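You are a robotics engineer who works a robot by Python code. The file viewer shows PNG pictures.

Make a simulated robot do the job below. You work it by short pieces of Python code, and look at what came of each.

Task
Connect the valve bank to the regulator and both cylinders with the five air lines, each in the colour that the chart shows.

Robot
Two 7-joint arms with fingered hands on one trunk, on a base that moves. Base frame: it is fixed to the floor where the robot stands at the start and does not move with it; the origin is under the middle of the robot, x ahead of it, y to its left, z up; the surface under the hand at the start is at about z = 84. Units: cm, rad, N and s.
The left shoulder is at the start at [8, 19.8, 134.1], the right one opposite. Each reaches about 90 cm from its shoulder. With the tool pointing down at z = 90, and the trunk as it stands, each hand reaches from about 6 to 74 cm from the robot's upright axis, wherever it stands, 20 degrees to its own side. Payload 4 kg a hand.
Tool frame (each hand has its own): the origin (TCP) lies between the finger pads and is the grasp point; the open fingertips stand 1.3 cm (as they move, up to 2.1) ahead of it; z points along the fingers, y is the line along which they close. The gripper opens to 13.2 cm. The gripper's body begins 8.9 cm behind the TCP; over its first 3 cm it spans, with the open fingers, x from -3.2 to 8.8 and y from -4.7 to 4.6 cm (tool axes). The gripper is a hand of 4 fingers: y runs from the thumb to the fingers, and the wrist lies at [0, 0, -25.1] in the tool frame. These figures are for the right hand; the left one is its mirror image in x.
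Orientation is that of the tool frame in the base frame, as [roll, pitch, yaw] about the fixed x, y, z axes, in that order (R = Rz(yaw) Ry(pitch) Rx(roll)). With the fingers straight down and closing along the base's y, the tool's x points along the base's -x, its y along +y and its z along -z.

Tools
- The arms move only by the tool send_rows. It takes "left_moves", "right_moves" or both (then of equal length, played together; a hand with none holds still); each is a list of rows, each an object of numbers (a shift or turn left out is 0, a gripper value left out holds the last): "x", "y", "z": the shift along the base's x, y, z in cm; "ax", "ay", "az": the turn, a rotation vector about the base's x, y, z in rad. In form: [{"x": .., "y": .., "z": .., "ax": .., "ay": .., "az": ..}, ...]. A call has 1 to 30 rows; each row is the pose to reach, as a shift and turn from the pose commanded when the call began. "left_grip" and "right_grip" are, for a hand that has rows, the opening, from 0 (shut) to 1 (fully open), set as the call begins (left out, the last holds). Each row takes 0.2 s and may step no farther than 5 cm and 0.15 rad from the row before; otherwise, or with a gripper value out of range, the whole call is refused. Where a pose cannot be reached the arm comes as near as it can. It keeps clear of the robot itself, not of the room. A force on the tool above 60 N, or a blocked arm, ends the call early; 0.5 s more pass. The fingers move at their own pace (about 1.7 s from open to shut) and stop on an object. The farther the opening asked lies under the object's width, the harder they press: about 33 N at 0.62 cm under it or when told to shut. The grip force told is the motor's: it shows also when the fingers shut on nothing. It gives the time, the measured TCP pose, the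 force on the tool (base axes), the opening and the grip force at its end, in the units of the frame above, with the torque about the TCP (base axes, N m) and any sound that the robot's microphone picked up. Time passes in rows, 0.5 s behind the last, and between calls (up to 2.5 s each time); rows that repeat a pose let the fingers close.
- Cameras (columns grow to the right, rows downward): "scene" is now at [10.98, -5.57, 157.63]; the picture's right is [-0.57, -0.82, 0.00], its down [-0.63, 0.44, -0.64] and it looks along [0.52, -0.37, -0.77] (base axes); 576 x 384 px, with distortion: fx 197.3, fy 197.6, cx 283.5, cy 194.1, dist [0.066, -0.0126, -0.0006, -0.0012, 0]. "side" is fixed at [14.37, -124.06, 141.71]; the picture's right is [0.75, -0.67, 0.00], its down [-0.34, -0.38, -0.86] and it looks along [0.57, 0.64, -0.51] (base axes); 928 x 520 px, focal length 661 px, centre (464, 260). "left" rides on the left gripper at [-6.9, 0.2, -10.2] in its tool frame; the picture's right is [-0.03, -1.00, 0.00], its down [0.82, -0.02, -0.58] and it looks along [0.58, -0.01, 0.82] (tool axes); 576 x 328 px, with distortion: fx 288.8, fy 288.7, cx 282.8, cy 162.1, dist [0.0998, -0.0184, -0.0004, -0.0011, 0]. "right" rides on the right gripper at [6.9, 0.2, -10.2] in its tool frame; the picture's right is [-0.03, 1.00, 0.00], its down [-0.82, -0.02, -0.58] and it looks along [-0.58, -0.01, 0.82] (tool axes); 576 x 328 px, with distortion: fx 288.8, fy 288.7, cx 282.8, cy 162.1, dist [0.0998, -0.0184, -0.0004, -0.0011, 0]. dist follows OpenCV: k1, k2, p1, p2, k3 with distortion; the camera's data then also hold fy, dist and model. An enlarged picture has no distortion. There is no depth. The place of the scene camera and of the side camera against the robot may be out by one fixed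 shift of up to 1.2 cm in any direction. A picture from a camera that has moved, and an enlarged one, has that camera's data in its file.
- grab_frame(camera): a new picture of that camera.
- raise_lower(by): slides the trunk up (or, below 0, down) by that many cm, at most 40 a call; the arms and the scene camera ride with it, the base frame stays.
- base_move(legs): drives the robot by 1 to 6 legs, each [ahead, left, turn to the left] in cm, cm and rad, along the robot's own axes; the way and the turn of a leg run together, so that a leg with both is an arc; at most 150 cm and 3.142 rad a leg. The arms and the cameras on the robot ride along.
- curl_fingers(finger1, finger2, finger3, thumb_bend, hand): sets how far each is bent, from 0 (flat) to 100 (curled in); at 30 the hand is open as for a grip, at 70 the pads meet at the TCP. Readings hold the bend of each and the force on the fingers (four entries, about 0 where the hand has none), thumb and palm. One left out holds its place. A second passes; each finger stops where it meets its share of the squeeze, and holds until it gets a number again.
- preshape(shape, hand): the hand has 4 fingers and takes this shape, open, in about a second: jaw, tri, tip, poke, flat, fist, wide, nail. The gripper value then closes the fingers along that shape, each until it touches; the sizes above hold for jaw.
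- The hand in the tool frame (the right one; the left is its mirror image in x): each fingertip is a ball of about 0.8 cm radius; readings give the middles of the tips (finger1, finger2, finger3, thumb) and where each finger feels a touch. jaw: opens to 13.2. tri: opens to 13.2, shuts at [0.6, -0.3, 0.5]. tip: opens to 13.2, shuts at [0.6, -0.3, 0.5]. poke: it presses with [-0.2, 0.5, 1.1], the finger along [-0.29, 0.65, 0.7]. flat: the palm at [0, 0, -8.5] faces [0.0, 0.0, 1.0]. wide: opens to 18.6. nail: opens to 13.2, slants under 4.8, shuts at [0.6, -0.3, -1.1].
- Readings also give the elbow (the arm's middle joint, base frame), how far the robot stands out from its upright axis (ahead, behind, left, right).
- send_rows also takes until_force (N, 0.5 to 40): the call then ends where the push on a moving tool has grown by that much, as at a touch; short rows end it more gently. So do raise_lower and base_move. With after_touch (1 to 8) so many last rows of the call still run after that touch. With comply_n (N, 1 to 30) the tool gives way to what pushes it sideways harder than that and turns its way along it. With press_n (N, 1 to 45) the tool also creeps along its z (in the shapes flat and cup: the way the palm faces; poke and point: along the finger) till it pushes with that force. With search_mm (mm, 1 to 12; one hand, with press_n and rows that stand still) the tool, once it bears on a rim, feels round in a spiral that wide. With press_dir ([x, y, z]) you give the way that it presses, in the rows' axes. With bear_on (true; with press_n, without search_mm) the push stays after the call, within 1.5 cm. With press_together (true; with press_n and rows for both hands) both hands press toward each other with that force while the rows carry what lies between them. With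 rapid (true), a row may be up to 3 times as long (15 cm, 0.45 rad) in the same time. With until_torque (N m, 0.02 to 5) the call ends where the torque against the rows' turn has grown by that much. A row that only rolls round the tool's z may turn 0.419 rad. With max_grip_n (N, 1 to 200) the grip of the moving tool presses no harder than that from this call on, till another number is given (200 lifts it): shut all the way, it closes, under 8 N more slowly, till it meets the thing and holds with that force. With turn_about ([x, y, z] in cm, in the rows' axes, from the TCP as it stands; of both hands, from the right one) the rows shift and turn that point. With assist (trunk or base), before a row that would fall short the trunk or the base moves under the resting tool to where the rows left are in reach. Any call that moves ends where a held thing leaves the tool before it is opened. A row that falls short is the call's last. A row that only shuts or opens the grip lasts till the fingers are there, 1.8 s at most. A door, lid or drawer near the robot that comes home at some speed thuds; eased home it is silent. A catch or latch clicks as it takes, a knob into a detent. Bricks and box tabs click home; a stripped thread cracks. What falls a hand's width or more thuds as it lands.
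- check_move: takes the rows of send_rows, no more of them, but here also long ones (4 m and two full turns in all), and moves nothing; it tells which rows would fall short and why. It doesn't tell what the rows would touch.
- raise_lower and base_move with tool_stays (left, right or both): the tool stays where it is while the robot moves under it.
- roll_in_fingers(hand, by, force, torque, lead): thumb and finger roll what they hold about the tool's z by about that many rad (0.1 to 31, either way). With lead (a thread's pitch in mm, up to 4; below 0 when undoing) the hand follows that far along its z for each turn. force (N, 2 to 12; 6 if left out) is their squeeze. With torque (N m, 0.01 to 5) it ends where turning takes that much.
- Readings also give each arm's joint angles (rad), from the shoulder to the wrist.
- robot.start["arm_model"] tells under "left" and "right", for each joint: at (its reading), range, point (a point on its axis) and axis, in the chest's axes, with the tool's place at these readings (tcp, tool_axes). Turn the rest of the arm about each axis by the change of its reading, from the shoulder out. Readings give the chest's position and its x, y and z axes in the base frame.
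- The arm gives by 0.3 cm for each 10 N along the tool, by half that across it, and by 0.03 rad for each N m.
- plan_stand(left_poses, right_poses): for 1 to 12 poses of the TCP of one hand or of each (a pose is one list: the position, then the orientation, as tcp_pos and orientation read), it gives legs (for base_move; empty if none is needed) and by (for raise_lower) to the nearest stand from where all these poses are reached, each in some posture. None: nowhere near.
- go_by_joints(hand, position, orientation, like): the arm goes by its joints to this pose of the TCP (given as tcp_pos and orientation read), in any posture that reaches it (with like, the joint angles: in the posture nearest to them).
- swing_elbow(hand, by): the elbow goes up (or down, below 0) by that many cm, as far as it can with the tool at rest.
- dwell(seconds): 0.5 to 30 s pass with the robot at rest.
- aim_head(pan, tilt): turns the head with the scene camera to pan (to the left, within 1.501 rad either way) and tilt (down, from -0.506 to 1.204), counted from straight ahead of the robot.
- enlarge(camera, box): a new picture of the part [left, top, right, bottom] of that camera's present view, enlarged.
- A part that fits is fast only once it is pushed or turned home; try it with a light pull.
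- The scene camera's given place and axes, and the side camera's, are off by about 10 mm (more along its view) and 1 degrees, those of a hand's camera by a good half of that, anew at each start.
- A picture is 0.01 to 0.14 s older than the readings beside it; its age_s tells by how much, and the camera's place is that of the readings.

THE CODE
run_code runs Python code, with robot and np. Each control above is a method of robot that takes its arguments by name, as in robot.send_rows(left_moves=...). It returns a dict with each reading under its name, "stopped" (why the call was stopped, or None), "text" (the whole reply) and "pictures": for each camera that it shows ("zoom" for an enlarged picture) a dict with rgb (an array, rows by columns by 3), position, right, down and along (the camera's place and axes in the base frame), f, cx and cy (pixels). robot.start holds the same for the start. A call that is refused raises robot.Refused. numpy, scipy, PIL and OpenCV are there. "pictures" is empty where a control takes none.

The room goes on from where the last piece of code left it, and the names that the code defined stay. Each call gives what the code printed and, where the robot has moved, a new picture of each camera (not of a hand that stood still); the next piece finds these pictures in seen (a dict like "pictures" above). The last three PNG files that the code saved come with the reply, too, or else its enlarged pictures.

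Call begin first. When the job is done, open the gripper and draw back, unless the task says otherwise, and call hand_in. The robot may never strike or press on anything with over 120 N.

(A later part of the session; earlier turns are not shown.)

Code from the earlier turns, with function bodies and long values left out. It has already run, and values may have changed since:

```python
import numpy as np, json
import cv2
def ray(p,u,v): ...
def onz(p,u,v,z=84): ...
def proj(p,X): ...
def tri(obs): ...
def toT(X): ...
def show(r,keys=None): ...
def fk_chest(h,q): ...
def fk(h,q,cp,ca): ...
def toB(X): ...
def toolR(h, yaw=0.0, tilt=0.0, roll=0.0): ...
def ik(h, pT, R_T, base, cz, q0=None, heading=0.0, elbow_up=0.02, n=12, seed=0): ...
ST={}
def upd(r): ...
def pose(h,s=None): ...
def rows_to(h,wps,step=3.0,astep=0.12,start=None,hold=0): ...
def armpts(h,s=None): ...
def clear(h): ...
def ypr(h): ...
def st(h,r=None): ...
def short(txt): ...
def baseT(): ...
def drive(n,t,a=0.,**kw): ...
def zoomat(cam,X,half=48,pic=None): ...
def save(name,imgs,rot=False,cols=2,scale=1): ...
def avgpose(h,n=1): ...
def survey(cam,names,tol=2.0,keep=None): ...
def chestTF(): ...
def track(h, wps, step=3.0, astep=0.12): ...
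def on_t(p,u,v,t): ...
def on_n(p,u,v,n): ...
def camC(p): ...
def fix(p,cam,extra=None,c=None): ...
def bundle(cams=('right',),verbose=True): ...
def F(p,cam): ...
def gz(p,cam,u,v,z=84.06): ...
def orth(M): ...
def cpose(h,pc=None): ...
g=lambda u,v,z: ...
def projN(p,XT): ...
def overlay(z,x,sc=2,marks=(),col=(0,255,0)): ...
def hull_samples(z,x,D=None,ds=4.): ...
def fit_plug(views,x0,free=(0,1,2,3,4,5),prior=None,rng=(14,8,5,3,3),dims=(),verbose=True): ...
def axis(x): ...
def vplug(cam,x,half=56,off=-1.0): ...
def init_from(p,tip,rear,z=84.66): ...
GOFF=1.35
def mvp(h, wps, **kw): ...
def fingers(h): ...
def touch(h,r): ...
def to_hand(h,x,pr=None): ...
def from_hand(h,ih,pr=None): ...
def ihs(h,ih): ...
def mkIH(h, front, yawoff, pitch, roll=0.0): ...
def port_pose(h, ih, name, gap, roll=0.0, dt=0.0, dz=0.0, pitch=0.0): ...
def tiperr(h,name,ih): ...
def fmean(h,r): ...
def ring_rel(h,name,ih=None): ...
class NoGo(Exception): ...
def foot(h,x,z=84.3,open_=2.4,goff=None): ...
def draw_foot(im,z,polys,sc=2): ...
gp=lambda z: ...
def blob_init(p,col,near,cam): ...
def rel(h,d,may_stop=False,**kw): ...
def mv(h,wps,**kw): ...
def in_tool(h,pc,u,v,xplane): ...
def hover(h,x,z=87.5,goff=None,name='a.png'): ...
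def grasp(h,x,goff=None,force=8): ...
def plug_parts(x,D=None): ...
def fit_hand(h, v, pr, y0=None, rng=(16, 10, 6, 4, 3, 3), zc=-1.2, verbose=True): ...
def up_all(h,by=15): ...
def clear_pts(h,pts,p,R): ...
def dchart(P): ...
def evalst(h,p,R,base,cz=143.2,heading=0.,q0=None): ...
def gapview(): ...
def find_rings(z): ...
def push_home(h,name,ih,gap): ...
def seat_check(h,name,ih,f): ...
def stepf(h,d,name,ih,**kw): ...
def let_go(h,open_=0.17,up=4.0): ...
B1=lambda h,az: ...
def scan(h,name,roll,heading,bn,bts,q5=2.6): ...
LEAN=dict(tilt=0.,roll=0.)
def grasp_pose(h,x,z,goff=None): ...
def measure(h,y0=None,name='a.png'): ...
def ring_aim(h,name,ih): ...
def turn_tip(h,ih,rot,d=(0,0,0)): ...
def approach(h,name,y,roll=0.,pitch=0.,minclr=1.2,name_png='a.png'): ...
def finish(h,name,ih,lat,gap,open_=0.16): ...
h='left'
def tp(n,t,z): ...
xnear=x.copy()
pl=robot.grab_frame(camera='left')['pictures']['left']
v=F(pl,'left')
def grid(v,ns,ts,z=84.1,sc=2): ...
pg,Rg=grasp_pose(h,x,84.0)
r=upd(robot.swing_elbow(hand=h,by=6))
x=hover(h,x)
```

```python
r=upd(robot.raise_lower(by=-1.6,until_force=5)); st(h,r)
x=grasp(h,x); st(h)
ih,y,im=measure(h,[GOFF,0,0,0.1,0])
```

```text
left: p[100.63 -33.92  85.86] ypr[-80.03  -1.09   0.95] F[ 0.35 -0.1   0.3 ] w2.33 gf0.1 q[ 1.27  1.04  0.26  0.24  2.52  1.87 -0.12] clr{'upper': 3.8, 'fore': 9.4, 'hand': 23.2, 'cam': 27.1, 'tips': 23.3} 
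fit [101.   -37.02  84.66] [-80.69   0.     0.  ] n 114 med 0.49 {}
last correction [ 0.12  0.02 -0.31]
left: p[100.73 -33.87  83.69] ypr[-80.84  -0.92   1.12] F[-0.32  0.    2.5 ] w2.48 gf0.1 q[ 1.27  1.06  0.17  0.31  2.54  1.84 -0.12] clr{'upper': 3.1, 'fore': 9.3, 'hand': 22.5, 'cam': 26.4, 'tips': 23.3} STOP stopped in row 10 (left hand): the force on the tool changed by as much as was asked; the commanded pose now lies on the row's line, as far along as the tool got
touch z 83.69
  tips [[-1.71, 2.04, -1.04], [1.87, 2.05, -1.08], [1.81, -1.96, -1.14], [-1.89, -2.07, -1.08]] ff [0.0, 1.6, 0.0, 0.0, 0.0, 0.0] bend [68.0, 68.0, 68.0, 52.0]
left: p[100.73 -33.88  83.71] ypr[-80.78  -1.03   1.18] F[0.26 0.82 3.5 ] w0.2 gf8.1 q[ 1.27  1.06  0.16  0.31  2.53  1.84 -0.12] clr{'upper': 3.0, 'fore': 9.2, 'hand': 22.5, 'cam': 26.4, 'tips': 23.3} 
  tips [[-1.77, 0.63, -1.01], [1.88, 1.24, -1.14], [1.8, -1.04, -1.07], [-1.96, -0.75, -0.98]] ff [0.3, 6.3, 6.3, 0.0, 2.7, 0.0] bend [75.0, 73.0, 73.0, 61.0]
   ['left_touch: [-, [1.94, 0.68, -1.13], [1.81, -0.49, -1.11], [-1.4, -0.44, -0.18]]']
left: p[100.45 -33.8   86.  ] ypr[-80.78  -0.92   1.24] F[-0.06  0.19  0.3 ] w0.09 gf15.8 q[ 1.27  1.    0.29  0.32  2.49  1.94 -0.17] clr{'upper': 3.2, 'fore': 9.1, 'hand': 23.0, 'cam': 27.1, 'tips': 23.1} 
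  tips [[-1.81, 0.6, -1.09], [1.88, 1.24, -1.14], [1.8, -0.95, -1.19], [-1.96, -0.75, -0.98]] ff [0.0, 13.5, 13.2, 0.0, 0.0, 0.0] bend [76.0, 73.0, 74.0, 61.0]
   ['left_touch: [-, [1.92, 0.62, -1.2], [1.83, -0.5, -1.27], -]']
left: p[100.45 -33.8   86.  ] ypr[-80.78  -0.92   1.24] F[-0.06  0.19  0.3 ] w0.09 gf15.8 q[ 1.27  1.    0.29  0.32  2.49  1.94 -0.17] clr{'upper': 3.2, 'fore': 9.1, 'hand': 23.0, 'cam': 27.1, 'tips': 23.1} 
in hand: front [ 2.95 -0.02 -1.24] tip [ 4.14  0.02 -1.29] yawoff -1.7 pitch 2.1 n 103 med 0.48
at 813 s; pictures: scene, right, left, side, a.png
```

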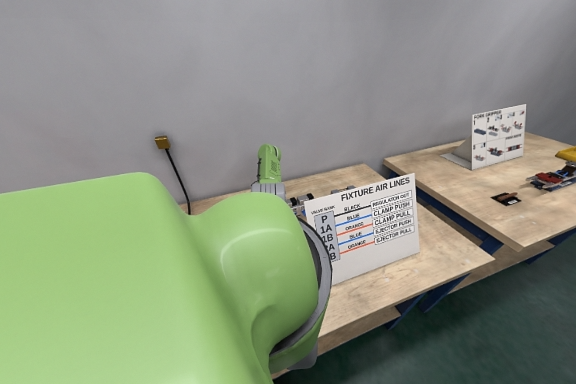

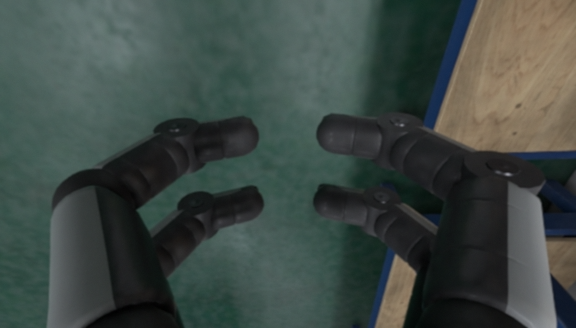

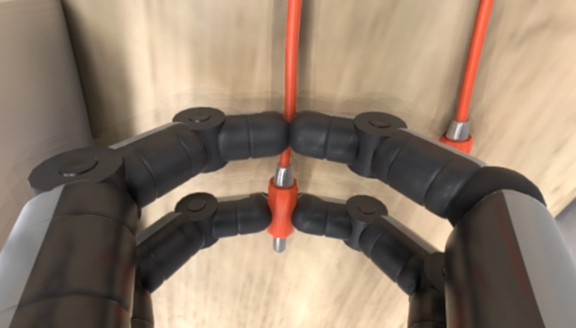

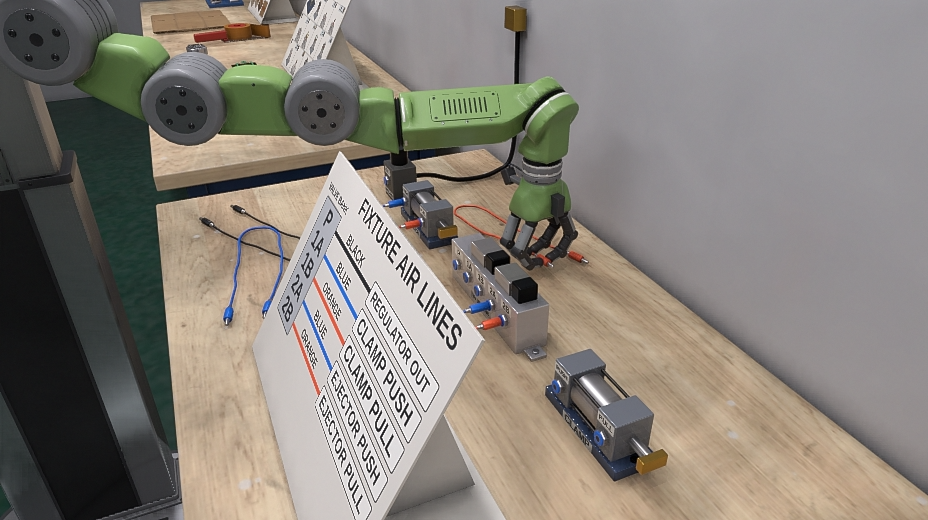

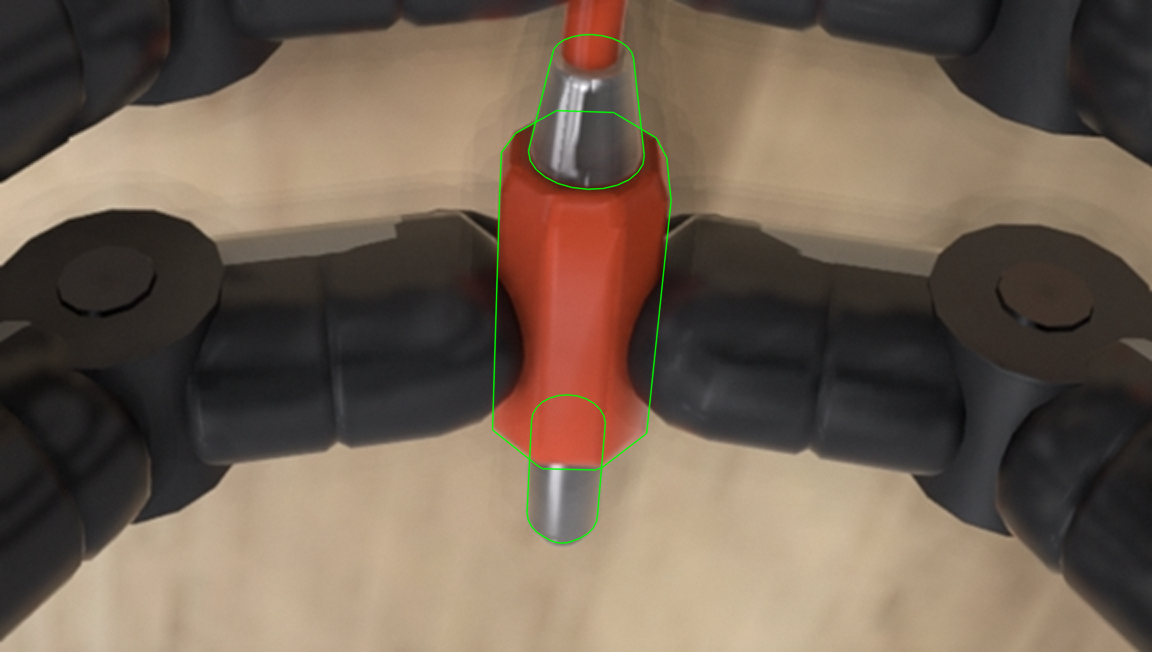

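```python
r=upd(robot.raise_lower(by=ST['trunk travel left (down, up)'][1]-0.4,until_force=5)); st(h,r)
mv(h,[([100,-25,118],toolR(h,np.radians(-50),0.2))],step=2.5,until_force=5)
mv(h,[([101,-24,134],toolR(h,np.radians(-15),0.45))],step=2.5,until_force=5)
```

```text
left: p[100.64 -33.82 104.47] ypr[-80.78  -0.92   1.24] F[-0.38 -0.12 -1.1 ] w0.09 gf16.2 q[ 1.27  1.    0.3   0.29  2.49  1.93 -0.17] clr{'upper': 15.3, 'fore': 18.7, 'hand': 25.3, 'cam': 28.6, 'tips': 27.2} 
left: p[ 99.79 -24.97 117.95] ypr[-49.9   11.57  -0.09] F[ 0.25  0.19 -0.3 ] w0.08 gf16.2 q[ 1.48  0.65  0.91  0.47  2.37  2.41 -0.07] clr{'upper': 20.0, 'fore': 25.3, 'hand': 29.6, 'cam': 31.5, 'tips': 29.2} 
left: p[101.15 -24.05 133.93] ypr[-15.    25.55   0.09] F[ 0.38 -0.51 -0.8 ] w0.06 gf16.3 q[1.46 0.71 1.05 0.64 2.17 2.58 0.41] clr{'upper': 23.1, 'fore': 31.3, 'hand': 38.1, 'cam': 36.4, 'tips': 37.4}
at 840 s; pictures: scene, right, left, side
```

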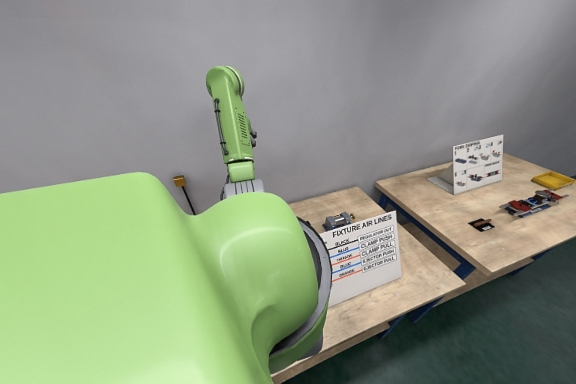

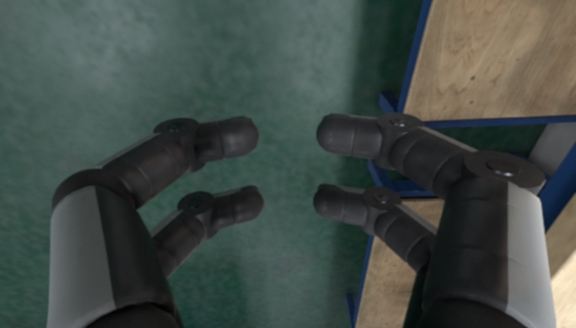

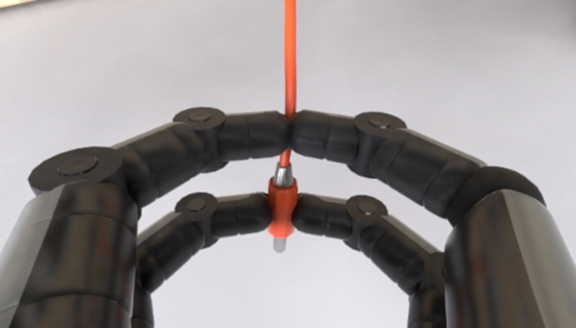

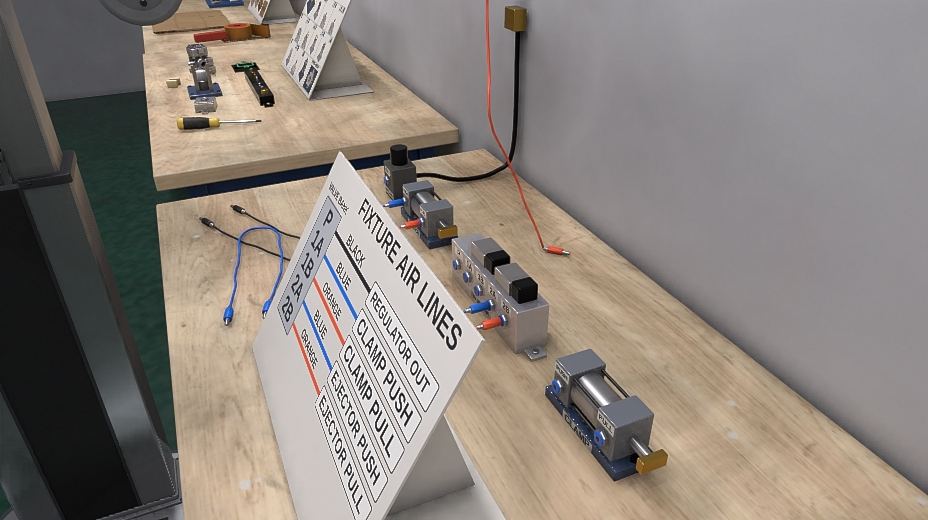

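```python
mv(h,[([102,-25,143],toolR(h,np.radians(-8),0.6)),([101,-25,152],toolR(h,np.radians(-8),0.7))],step=1.5,until_force=5)
upd(robot.dwell(seconds=3))
ps=robot.grab_frame(camera='side')['pictures']['side']
```

```text
left: p[100.92 -25.06 151.97] ypr[-8.01 40.16 -0.09] F[-0.16 -0.16 -0.8 ] w0.06 gf15.7 q[1.42 1.06 1.03 0.59 2.07 2.6  0.51] clr{'upper': 24.8, 'fore': 41.0, 'hand': 50.1, 'cam': 47.5, 'tips': 49.5}
at 851 s; pictures: scene, left, side
```

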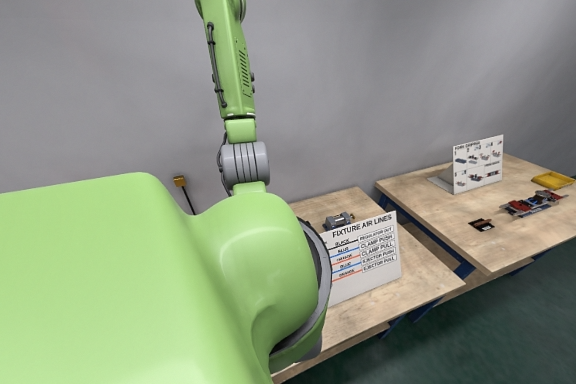

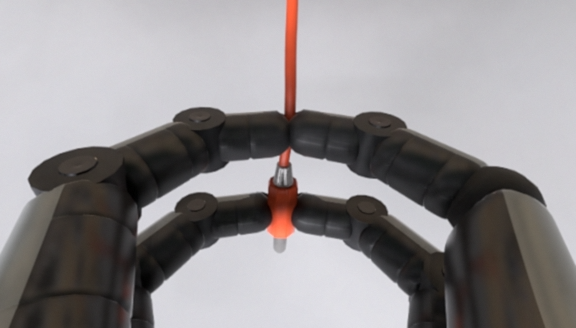

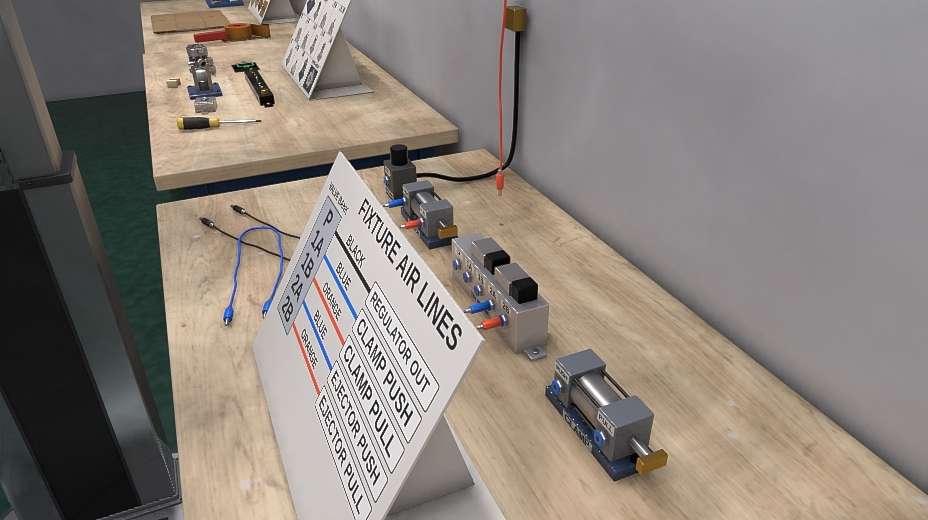

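```python
v=F(ps,'side'); o,d=ray(v,500,195.5); o=toT(o);d=toT(d)
for t_ in (-23,-24.5,-26): print(o+d*(t_-o[1])/d[1])
for b in ((20.9,-8),(12,-15),(8,-18),(4,-20)):
  for p_,tl in (([83,-24,152],0.7),([83,-24,142],0.7),([83,-32,132],0.55),([83,-48,118],0.3)):
    print(b,p_,evalst(h,np.array(p_,float),toolR(h,np.radians(-8),tl),b,cz=143,heading=-np.pi/2,q0=ST[h+'_joint angles'])[:2])
```

```text
[ 99.07 -23.    93.46]
[ 98.29 -24.5   94.25]
[ 97.51 -26.    95.05]
(20.9, -8) [83, -24, 152] (np.float64(7.93), array([1.33, 0.43, 1.64, 0.83, 1.76, 2.84, 0.31]))
(20.9, -8) [83, -24, 142] (np.float64(4.22), array([ 1.34, -0.1 ,  1.64,  1.32,  1.79,  2.84,  0.32]))
(20.9, -8) [83, -32, 132] (np.float64(0.92), array([ 1.11, -0.18,  1.64,  1.15,  1.67,  2.84,  0.47]))
(20.9, -8) [83, -48, 118] (np.float64(0.0), array([0.84, 0.09, 1.64, 0.27, 2.21, 2.18, 1.35]))
(12, -15) [83, -24, 152] (np.float64(0.24), array([1.6 , 0.7 , 1.64, 0.42, 1.98, 2.84, 0.22]))
(12, -15) [83, -24, 142] (np.float64(0.0), array([1.6 , 0.24, 1.64, 0.83, 2.12, 2.69, 0.35]))
(12, -15) [83, -32, 132] (np.float64(0.0), array([1.38, 0.05, 1.64, 0.79, 2.14, 2.49, 0.63]))
(12, -15) [83, -48, 118] (np.float64(0.0), array([1.07, 0.3 , 1.56, 0.05, 2.37, 2.  , 1.25]))
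(8, -18) [83, -24, 152] (np.float64(0.0), array([1.67, 0.84, 1.64, 0.1 , 2.37, 2.43, 0.51]))
(8, -18) [83, -24, 142] (np.float64(0.0), array([1.67, 0.36, 1.64, 0.57, 2.39, 2.4 , 0.52]))
(8, -18) [83, -32, 132] (np.float64(0.0), array([1.47, 0.18, 1.64, 0.55, 2.32, 2.29, 0.71]))
(8, -18) [83, -48, 118] (np.float64(0.0), array([1.15, 0.43, 1.41, 0.05, 2.42, 1.96, 1.19]))
(4, -20) [83, -24, 152] (np.float64(0.0), array([1.71, 1.  , 1.44, 0.05, 2.5 , 2.28, 0.57]))
(4, -20) [83, -24, 142] (np.float64(0.0), array([1.71, 0.53, 1.64, 0.24, 2.58, 2.14, 0.64]))
(4, -20) [83, -32, 132] (np.float64(0.0), array([1.52, 0.37, 1.64, 0.22, 2.49, 2.07, 0.8 ]))
(4, -20) [83, -48, 118] (np.float64(0.0), array([1.22, 0.6 , 1.21, 0.05, 2.46, 1.91, 1.16]))
at 851 s; pictures: none, as the robot has not moved
```

```python
b=baseT()
drive(6,b[1],-np.pi/2,until_force=8); st(h)
drive(6,-17,-np.pi/2,tool_stays=h); st(h)
Rh=toolR(h,np.radians(-8),0.7)
mv(h,[([82,-24.3,150],Rh),([82,-24.3,144.5],Rh)],step=0.6,until_force=5)
upd(robot.dwell(seconds=3))
upd(robot.aim_head(pan=1.35,tilt=0.65))
```

```text
base [ 6.37 -7.74 -1.57] None
left: p[ 85.87 -25.07 152.14] ypr[-8.01 40.16 -0.09] F[ 0.15 -0.48 -0.4 ] w0.06 gf15.3 q[1.42 1.06 1.02 0.59 2.07 2.6  0.51] clr{'upper': 33.9, 'fore': 41.6, 'hand': 45.2, 'cam': 44.3, 'tips': 42.7} 
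base [  4.88 -17.03  -1.57] None
left: p[ 85.89 -25.11 152.08] ypr[-8.3  40.28  0.09] F[-0.32  0.    0.3 ] w0.06 gf16.1 q[1.64 1.06 1.02 0.6  2.2  2.63 0.39] clr{'upper': 32.0, 'fore': 41.1, 'hand': 45.2, 'cam': 44.2, 'tips': 42.6} 
left: p[ 81.85 -24.29 144.47] ypr[-8.24 40.34 -0.15] F[ 0.31 -0.95 -0.5 ] w0.06 gf15.9 q[1.66 0.56 1.42 0.67 2.27 2.56 0.42] clr{'upper': 29.7, 'fore': 35.8, 'hand': 37.4, 'cam': 37.1, 'tips': 34.6}
at 867 s; pictures: scene, right, left, side
```

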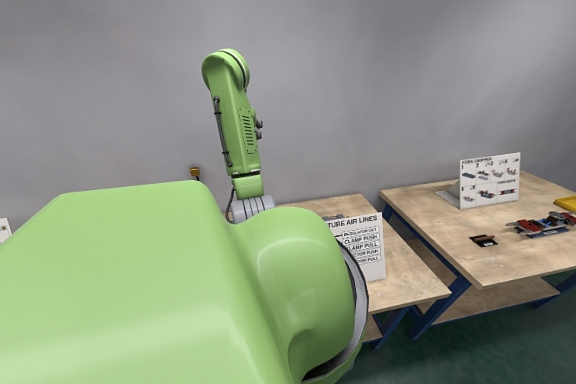

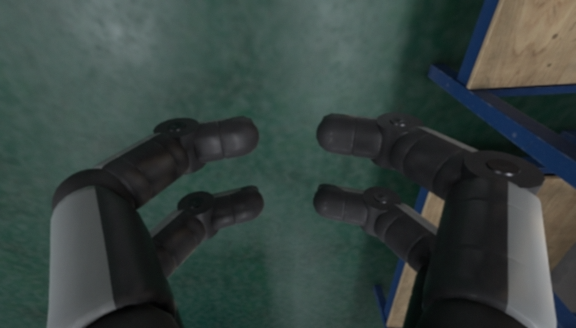

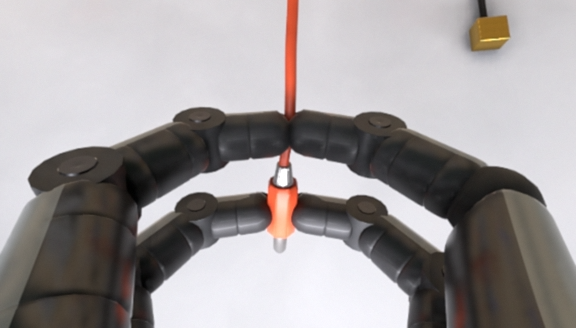

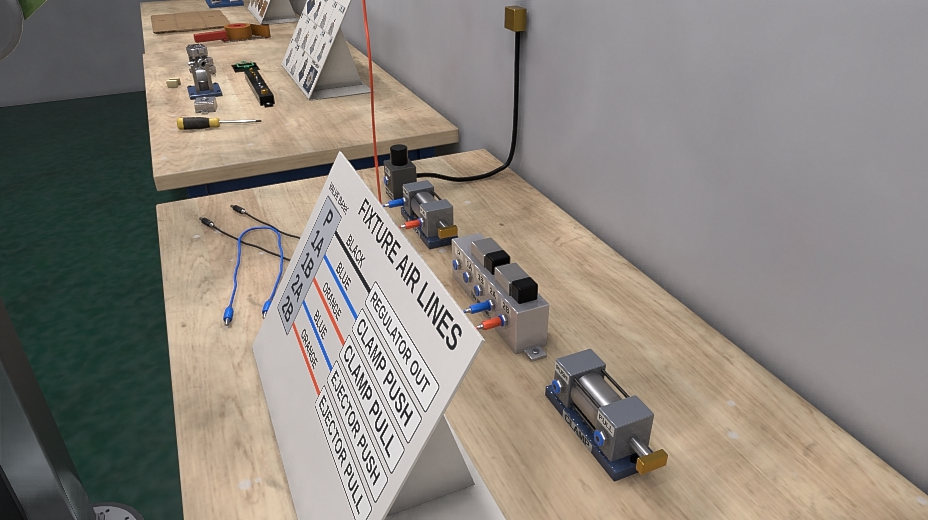

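```python
ps=robot.grab_frame(camera='side')['pictures']['side']; v=F(ps,'side'); o,d=ray(v,379.3,195); o=toT(o);d=toT(d); print(o+d*(-23.8-o[1])/d[1])
mv(h,[([82.1,-24.3,141.4],Rh),([82.1,-30,140.2],Rh),([82.1,-35,135.5],toolR(h,np.radians(-6),0.62))],step=0.8,until_force=5)
mv(h,[([82.5,-45,129],toolR(h,np.radians(-4),0.45)),([82.5,-55,119],toolR(h,0,0.25))],step=1.2,until_force=5)
drive(20.3,-29,-np.pi/2,tool_stays=h); st(h)
```

```text
[ 77.81 -23.8   97.95]
left: p[ 82.1  -34.86 135.49] ypr[-5.78 35.41  0.03] F[-0.42 -0.66 -1.1 ] w0.06 gf15.6 q[1.39 0.38 1.35 0.79 2.15 2.44 0.69] clr{'upper': 24.2, 'fore': 28.3, 'hand': 27.5, 'cam': 27.1, 'tips': 24.8} 
left: p[ 82.59 -55.24 119.01] ypr[ 0.12 14.55 -0.21] F[ 0.47 -0.16 -0.1 ] w0.06 gf16.0 q[1.05 0.85 0.61 0.55 2.21 2.24 1.25] clr{'upper': 20.1, 'fore': 21.9, 'hand': 14.6, 'cam': 14.9, 'tips': 12.2} 
base [ 20.26 -29.04  -1.57] None
left: p[ 82.32 -54.9  118.98] ypr[ 0.35 14.21  0.15] F[ 0.75 -1.02 -0.2 ] w0.06 gf15.8 q[ 1.11 -0.21  1.61  0.84  1.87  2.7   0.82] clr{'upper': 14.8, 'fore': 17.7, 'hand': 14.5, 'cam': 14.9, 'tips': 11.9}
at 890 s; pictures: scene, right, left, side
```

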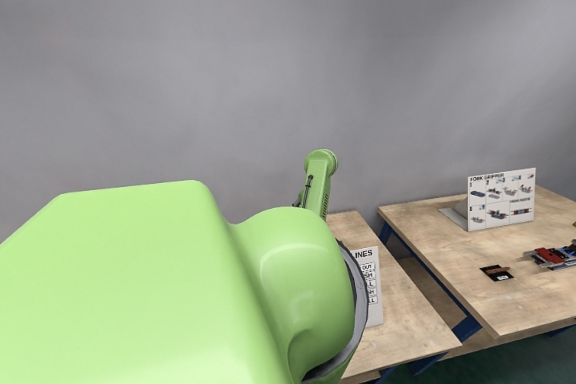

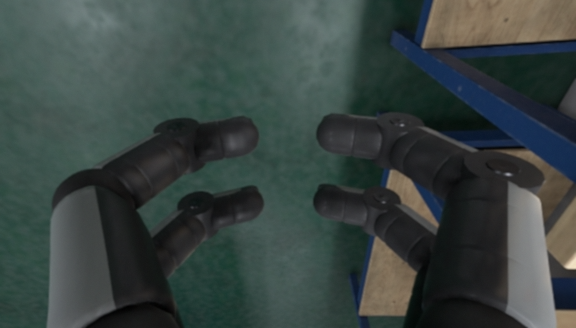

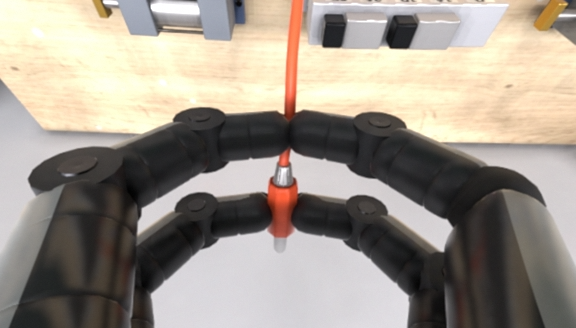

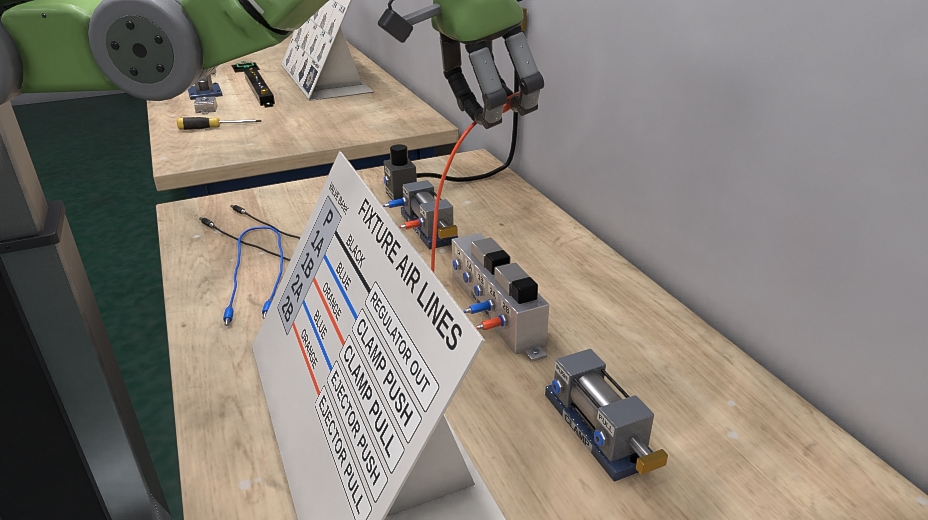

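```python
ih,y,im=measure(h,y)
for pit in (0,0.04):
  for bt in (-26,-27,-28,-29,-30,-32):
    o_=[]
    for gap in (1.1,-1.4):
        pp,RR=port_pose(h,ih,'CPULL',gap,pitch=pit)
        e,q,c=evalst(h,pp,RR,(20.3,bt),cz=143,heading=-np.pi/2,q0=[1.2,0.7,0.6,0.4,2.5,1.8,1.3])
        o_.append((float(e),c['upper'],c['fore'],c['hand'],c['cam'],round(float(q[2]),2)))
    print(pit,bt,o_)
print(ST['chest position'])
```

```text
in hand: front [ 2.94 -0.03 -1.25] tip [ 4.13 -0.01 -1.31] yawoff -0.9 pitch 2.6 n 103 med 0.46
0 -26 [(0.11, 7.6, 3.5, 6.8, 7.3, -0.21), (1.43, 7.5, 4.3, 8.2, 9.5, -0.21)]
0 -27 [(0.01, 9.1, 4.4, 6.9, 7.3, 0.04), (0.97, 7.3, 4.3, 8.6, 9.5, -0.21)]
0 -28 [(0.0, 8.1, 3.7, 6.9, 7.3, 0.28), (0.52, 7.1, 4.4, 8.9, 9.5, -0.21)]
0 -29 [(0.0, 7.8, 3.3, 6.9, 7.3, 0.4), (0.08, 7.1, 4.5, 9.3, 9.5, -0.21)]
0 -30 [(0.0, 7.6, 3.0, 6.9, 7.3, 0.5), (0.01, 8.7, 5.6, 9.4, 9.5, 0.02)]
0 -32 [(0.0, 7.4, 2.6, 6.9, 7.3, 0.64), (0.0, 7.2, 4.3, 9.4, 9.5, 0.38)]
0.04 -26 [(0.0, 10.0, 4.3, 6.0, 7.2, -0.21), (0.97, 7.4, 3.9, 7.7, 9.3, -0.21)]
0.04 -27 [(0.0, 8.3, 3.2, 6.0, 7.2, 0.28), (0.51, 7.3, 3.9, 8.1, 9.3, -0.21)]
0.04 -28 [(0.0, 8.0, 2.9, 6.0, 7.2, 0.4), (0.05, 7.2, 4.1, 8.4, 9.3, -0.21)]
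0.04 -29 [(0.0, 7.8, 2.6, 6.0, 7.2, 0.5), (0.0, 8.5, 4.9, 8.5, 9.3, 0.07)]
0.04 -30 [(0.0, 7.7, 2.4, 6.0, 7.2, 0.58), (0.0, 7.7, 4.2, 8.5, 9.3, 0.28)]
0.04 -32 [(0.0, 7.7, 2.0, 6.0, 7.2, 0.71), (0.0, 7.1, 3.5, 8.5, 9.3, 0.49)]
[10.84, -34.16, 143.03]
at 890 s; pictures: a.png
```

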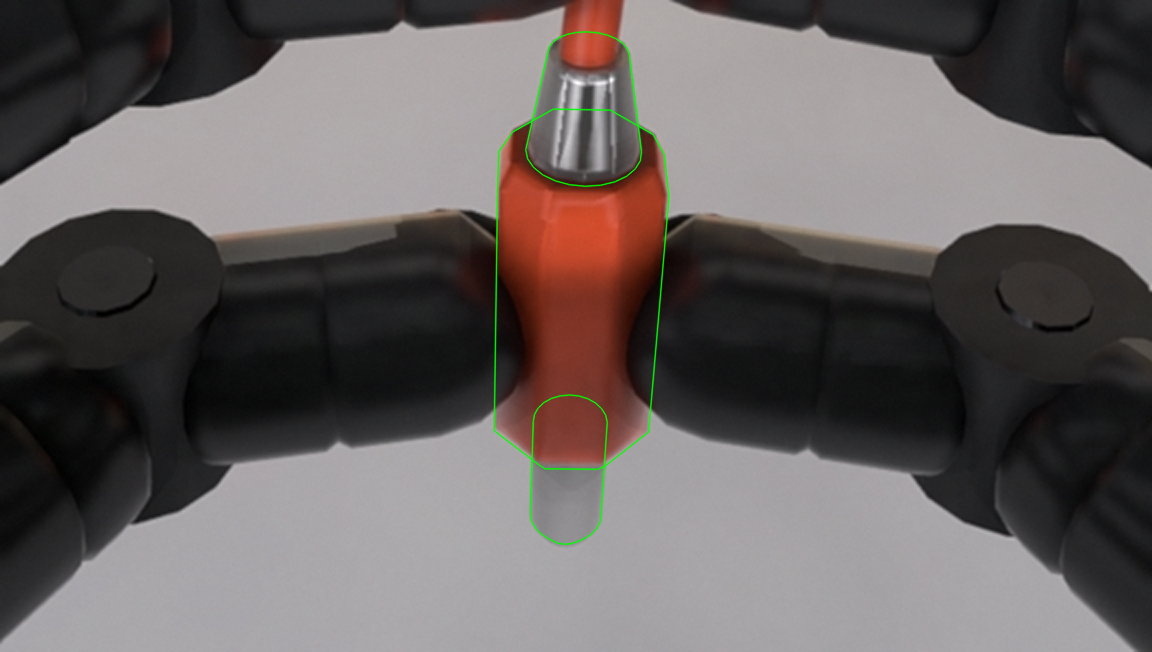

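```python
drive(20.4,-31.7,-np.pi/2,tool_stays=h)
pp,RR=port_pose(h,ih,'CPULL',1.1)
mv(h,[([82,-63,108],toolR(h,0,0.08)),(pp+[0,0,12],RR)],step=1.5,until_force=4)
up_all(h)
mv(h,[(pp+[0,0,5],RR)],step=1,until_force=3); up_all(h,6)
```

```text
base [ 20.49 -31.48  -1.58] None
NOT MOVED: chart clearance {'upper': 6.0, 'fore': 6.1, 'hand': 6.1, 'cam': 1.8, 'tips': 8.1} [0.91 0.35 0.66 0.77 2.34 2.28 1.42]
Traceback (most recent call last):
  File "code127", line 3, in <module>
    mv(h,[([82,-63,108],toolR(h,0,0.08)),(pp+[0,0,12],RR)],step=1.5,until_force=4)
    ~~^^^^^^^^^^^^^^^^^^^^^^^^^^^^^^^^^^^^^^^^^^^^^^^^^^^^^^^^^^^^^^^^^^^^^^^^^^^^
  File "code54", line 9, in mv
    if r is None or r['stopped']: raise NoGo(r and r['stopped'])
                                  ^^^^^^^^^^^^^^^^^^^^^^^^^^^^^^
NoGo: None
at 892 s; pictures: scene, right, side
```

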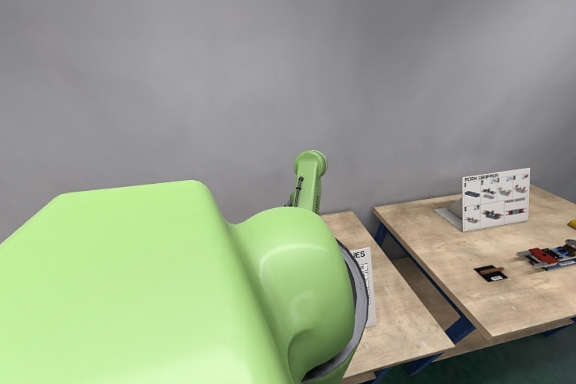

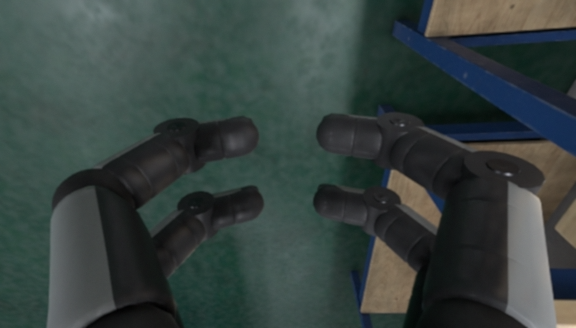

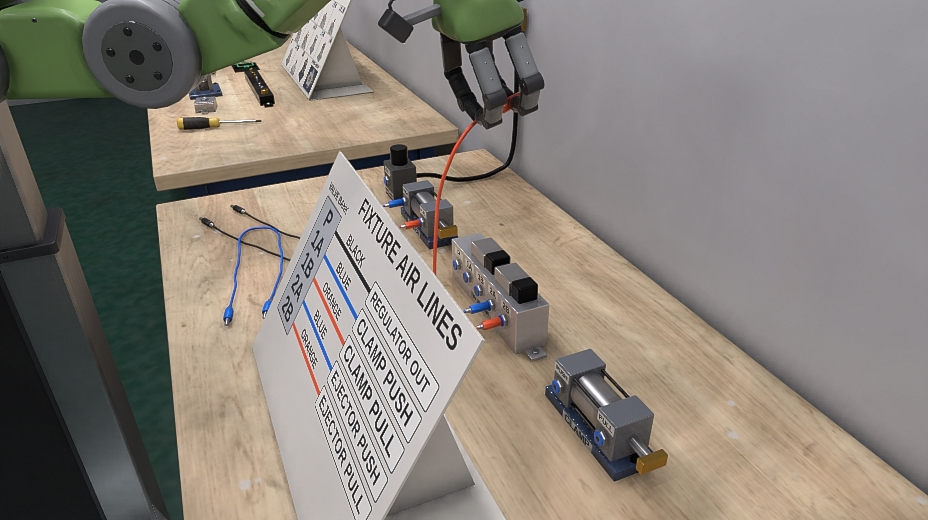

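```python
mv(h,[([84.5,-63,108],toolR(h,0,0.05)),(pp+[3,0,12],RR),(pp+[2,0,7],RR)],step=1.5,until_force=4)
up_all(h)
mv(h,[(pp+[0,0,4.5],RR)],step=1,until_force=3); up_all(h,6)
```

```text
left: p[ 83.12 -71.98  93.81] ypr[ 0.87 -2.58 -0.21] F[ 0.59 -0.86  0.5 ] w0.06 gf15.6 q[0.94 0.48 0.44 0.69 2.5  2.03 1.54] clr{'upper': 4.5, 'fore': 3.7, 'hand': 8.6, 'cam': 5.7, 'tips': 10.7} 
left: p[ 83.15 -71.98  93.81] ypr[ 0.87 -2.58 -0.21] F[-0.15  0.48  0.9 ] w0.06 gf16.2 q[0.94 0.46 0.88 0.05 2.65 1.72 1.69] clr{'upper': 9.2, 'fore': 7.5, 'hand': 8.7, 'cam': 5.7, 'tips': 10.7} 
chest z 143.24
left: p[ 80.99 -72.23  91.32] ypr[ 0.75 -2.75  0.03] F[-0.19 -0.38 -1.  ] w0.06 gf15.9 q[0.92 0.36 0.87 0.19 2.63 1.76 1.7 ] clr{'upper': 7.5, 'fore': 4.5, 'hand': 6.8, 'cam': 5.1, 'tips': 7.4} 
left: p[ 81.02 -72.26  91.35] ypr[ 0.81 -2.75  0.03] F[-0.76 -0.56 -0.4 ] w0.06 gf15.7 q[0.92 0.38 0.91 0.08 2.66 1.69 1.73] clr{'upper': 8.6, 'fore': 5.3, 'hand': 6.8, 'cam': 5.1, 'tips': 7.4} 
chest z 143.1
at 911 s; pictures: scene, left, side
```

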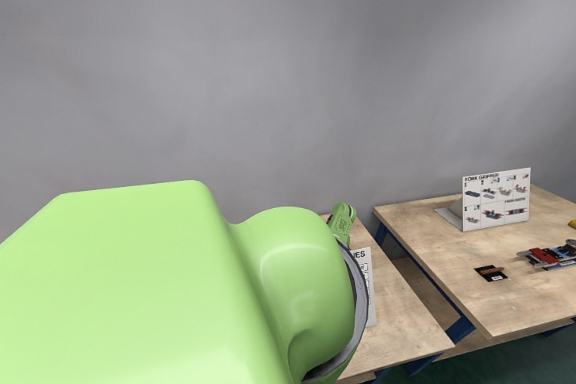

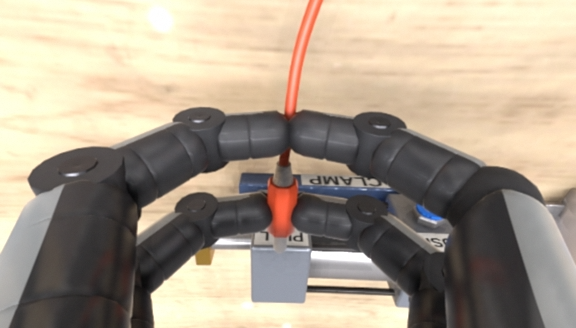

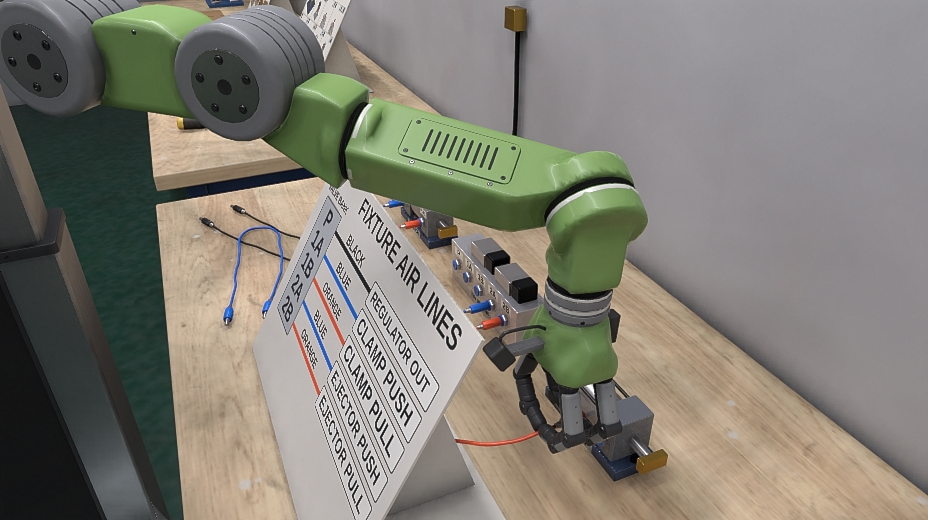

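```python
ih,y,lat,gap,ok=approach(h,'CPULL',y); st(h); print(lat,gap,ok,ST['chest position'])
```

```text
in hand: front [ 2.94 -0.03 -1.26] tip [ 4.14 -0.01 -1.32] yawoff -0.9 pitch 3.1 n 104 med 0.37
left: p[ 81.08 -72.04  86.88] ypr[ 0.41 -3.38  0.32] F[-0.26 -0.5  -0.4 ] w0.05 gf16.1 q[0.92 0.45 0.67 0.22 2.68 1.66 1.73] clr{'upper': 5.5, 'fore': 1.2, 'hand': 7.1, 'cam': 7.4, 'tips': 4.6} 
left: p[ 81.05 -72.03  86.86] ypr[ 0.41 -3.38  0.32] F[ 0.06  0.13 -0.3 ] w0.05 gf16.4 q[0.92 0.48 0.68 0.12 2.71 1.58 1.76] clr{'upper': 6.3, 'fore': 2.1, 'hand': 7.3, 'cam': 7.3, 'tips': 4.6} 
in hand: front [ 2.93 -0.03 -1.27] tip [ 4.13 -0.01 -1.34] yawoff -0.9 pitch 3.4 n 104 med 0.49
ring gap 1.20 lateral [-0.   -0.06 -0.11] by pose only [-1.14  0.05 -0.03] plug dir [-0.46  0.08]
ring gap 1.11 lateral [-0.   -0.06  0.06] by pose only [-1.01 -0.03  0.18] plug dir [-0.54  0.16]
left: p[ 81.22 -72.1   87.13] ypr[ 0.41 -3.38  0.32] F[0.19 0.38 0.3 ] w0.05 gf15.6 q[0.92 0.47 0.68 0.14 2.7  1.61 1.75] clr{'upper': 6.1, 'fore': 2.0, 'hand': 7.3, 'cam': 7.4, 'tips': 4.9} 
[-0.   -0.06  0.06] 1.1090267094310753 True [10.09, -36.88, 142.25]
at 918 s; pictures: scene, left, side, a.png
```

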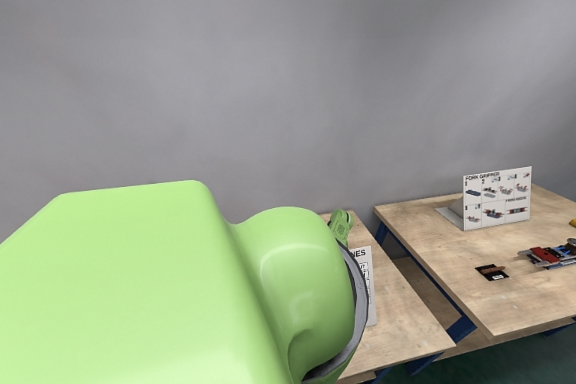

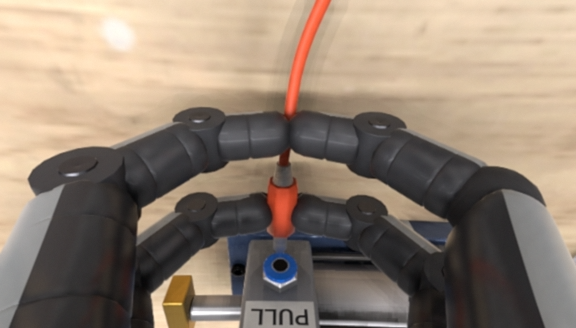

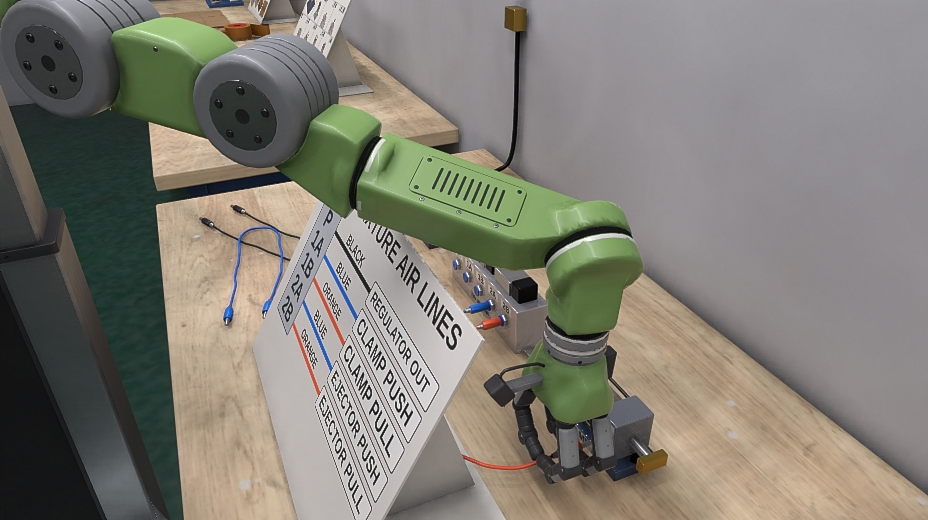

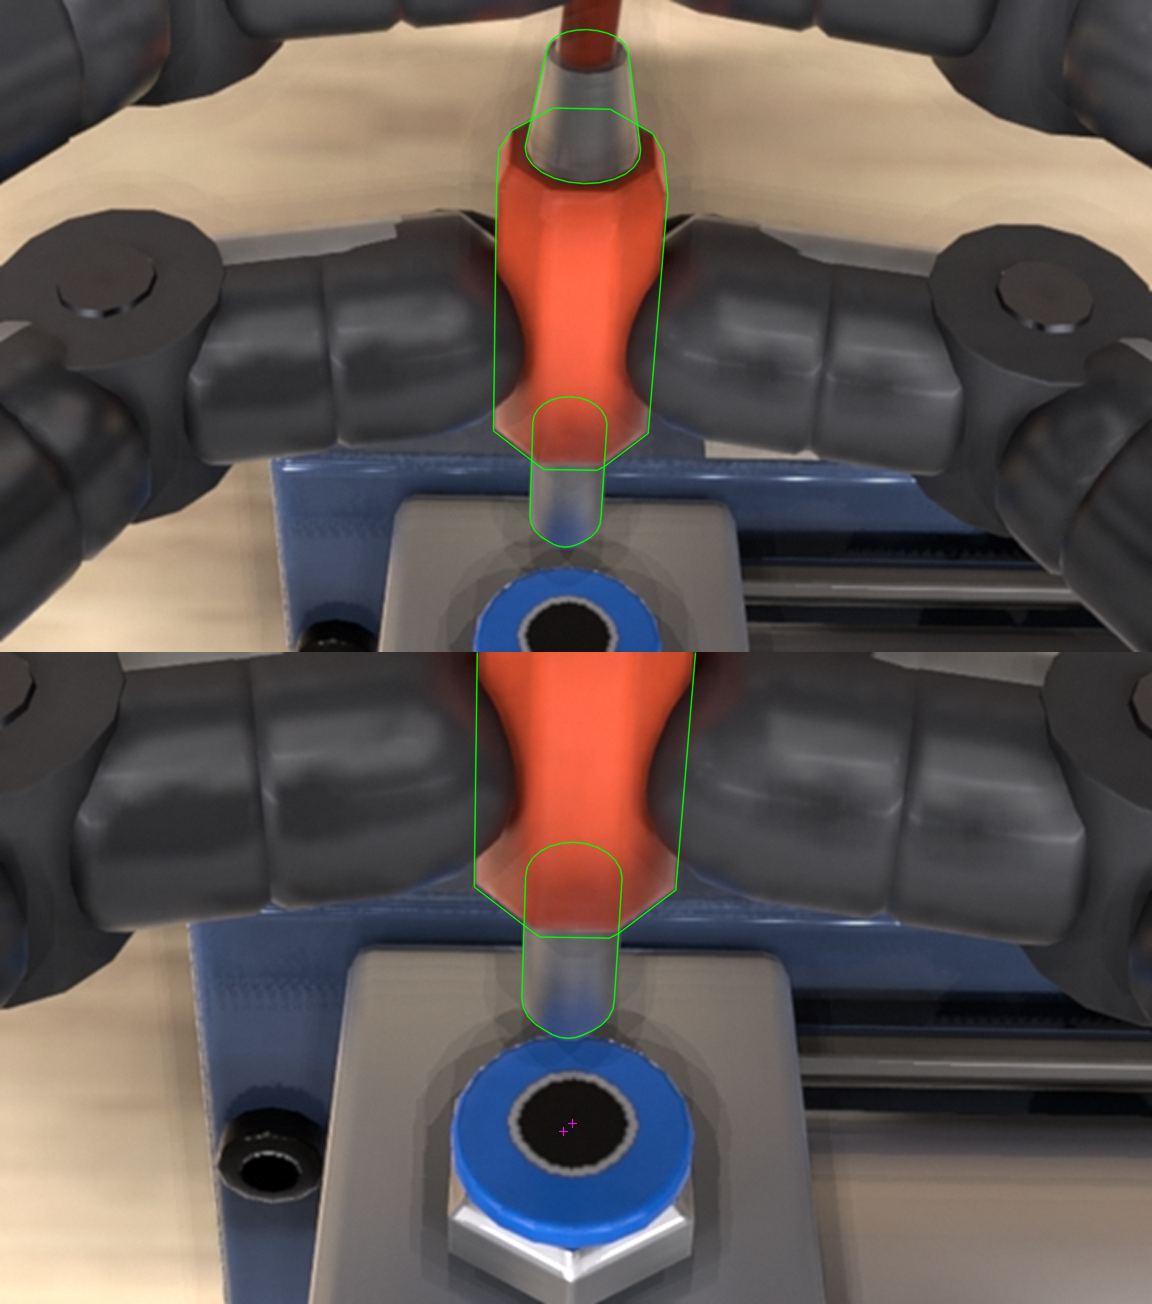

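```python
finish(h,'CPULL',ih,lat,gap); st(h)
```

```text
left: p[ 82.46 -71.98  86.88] ypr[ 0.07 -3.27  0.21] F[-2.28 -0.43  0.5 ] w0.02 gf24.9 q[0.94 0.52 0.59 0.24 2.67 1.66 1.7 ] clr{'upper': 4.7, 'fore': 1.6, 'hand': 8.6, 'cam': 8.6, 'tips': 5.9} STOP stopped in row 16 (left hand): the force on the tool changed by as much as was asked; the commanded pose now lies on the row's line, as far along as the tool got
[0 0 0] -> [0.25 0.1  0.05] F [-2.1  -1.02  1.34] clr 1.7
[ 0.15 -0.03  0.04] -> [0.27 0.1  0.03] F [-3.2   0.02  1.58] clr 1.5
[0.15 0.   0.05] -> [0.4  0.   0.03] F [-4.65 -0.65  0.67] clr 1.2
[ 0.15 -0.02  0.02] -> [0.67 0.01 0.15] F [-4.18  0.29  0.5 ] clr 2.0
[0.15 0.01 0.01] -> [0.73 0.03 0.16] F [-6.16 -0.77  0.73] clr 1.8
[ 0.15 -0.02  0.02] -> [ 0.71 -0.    0.14] F [-8.14  0.07  1.04] clr 1.7
[0.15 0.   0.03] -> [0.75 0.01 0.13] F [-9.73  0.1   0.96] clr 1.7
[0.15 0.   0.03] -> [0.78 0.04 0.06] F [-10.34  -0.78   1.45] clr 1.2
[ 0.15 -0.02  0.04] -> [0.83 0.13 0.05] F [-12.59  -0.39   1.04] clr 2.6
  SOUND ['heard: snap']
[ 0.15 -0.01  0.03] -> [1.09 0.03 0.05] F [-10.1   -0.13   0.62] clr 2.5
SNAP True
[ 0.1 -0.   0. ] -> [1.12 0.01 0.06] F [-9.83 -0.02  0.21] clr 2.3
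[-0.2   0.    0.01] -> [1.1  0.02 0.05] F [-6.8  -0.07  0.52] clr 2.2
[-0.2  -0.    0.02] -> [1.09 0.02 0.07] F [-4.05  0.46 -0.74] clr 2.2
[-0.2   0.01 -0.02] -> [1.23 0.06 0.26] F [ 0.52  1.04 -1.18] clr 2.2
[-0.1   0.03 -0.04] -> [1.21 0.05 0.25] F [ 4.5   1.81 -1.89] clr 2.1
[ 0.18 -0.    0.  ] -> [1.24 0.05 0.23] F [ 0.63  1.09 -0.25] clr 2.1
HELD True
  tips [[-1.85, 1.95, -1.08], [1.86, 1.87, -1.07], [1.83, -1.94, -1.05], [-1.95, -1.86, -1.12]] ff [0.1, 0.1, 0.0, 0.0, 0.0, 0.0] bend [69.0, 69.0, 69.0, 54.0]
left: p[ 83.05 -72.11  91.18] ypr[ 0.3  -3.32  0.21] F[-0.47  0.16  0.3 ] w2.19 gf0.0 q[0.94 0.45 0.81 0.19 2.61 1.81 1.64] clr{'upper': 5.8, 'fore': 4.2, 'hand': 8.8, 'cam': 7.0, 'tips': 8.7} 
left: p[ 83.05 -72.11  91.18] ypr[ 0.3  -3.32  0.21] F[-0.47  0.16  0.3 ] w2.19 gf0.0 q[0.94 0.45 0.81 0.19 2.61 1.81 1.64] clr{'upper': 5.8, 'fore': 4.2, 'hand': 8.8, 'cam': 7.0, 'tips': 8.7}
at 943 s; pictures: scene, left, side, a.png
```

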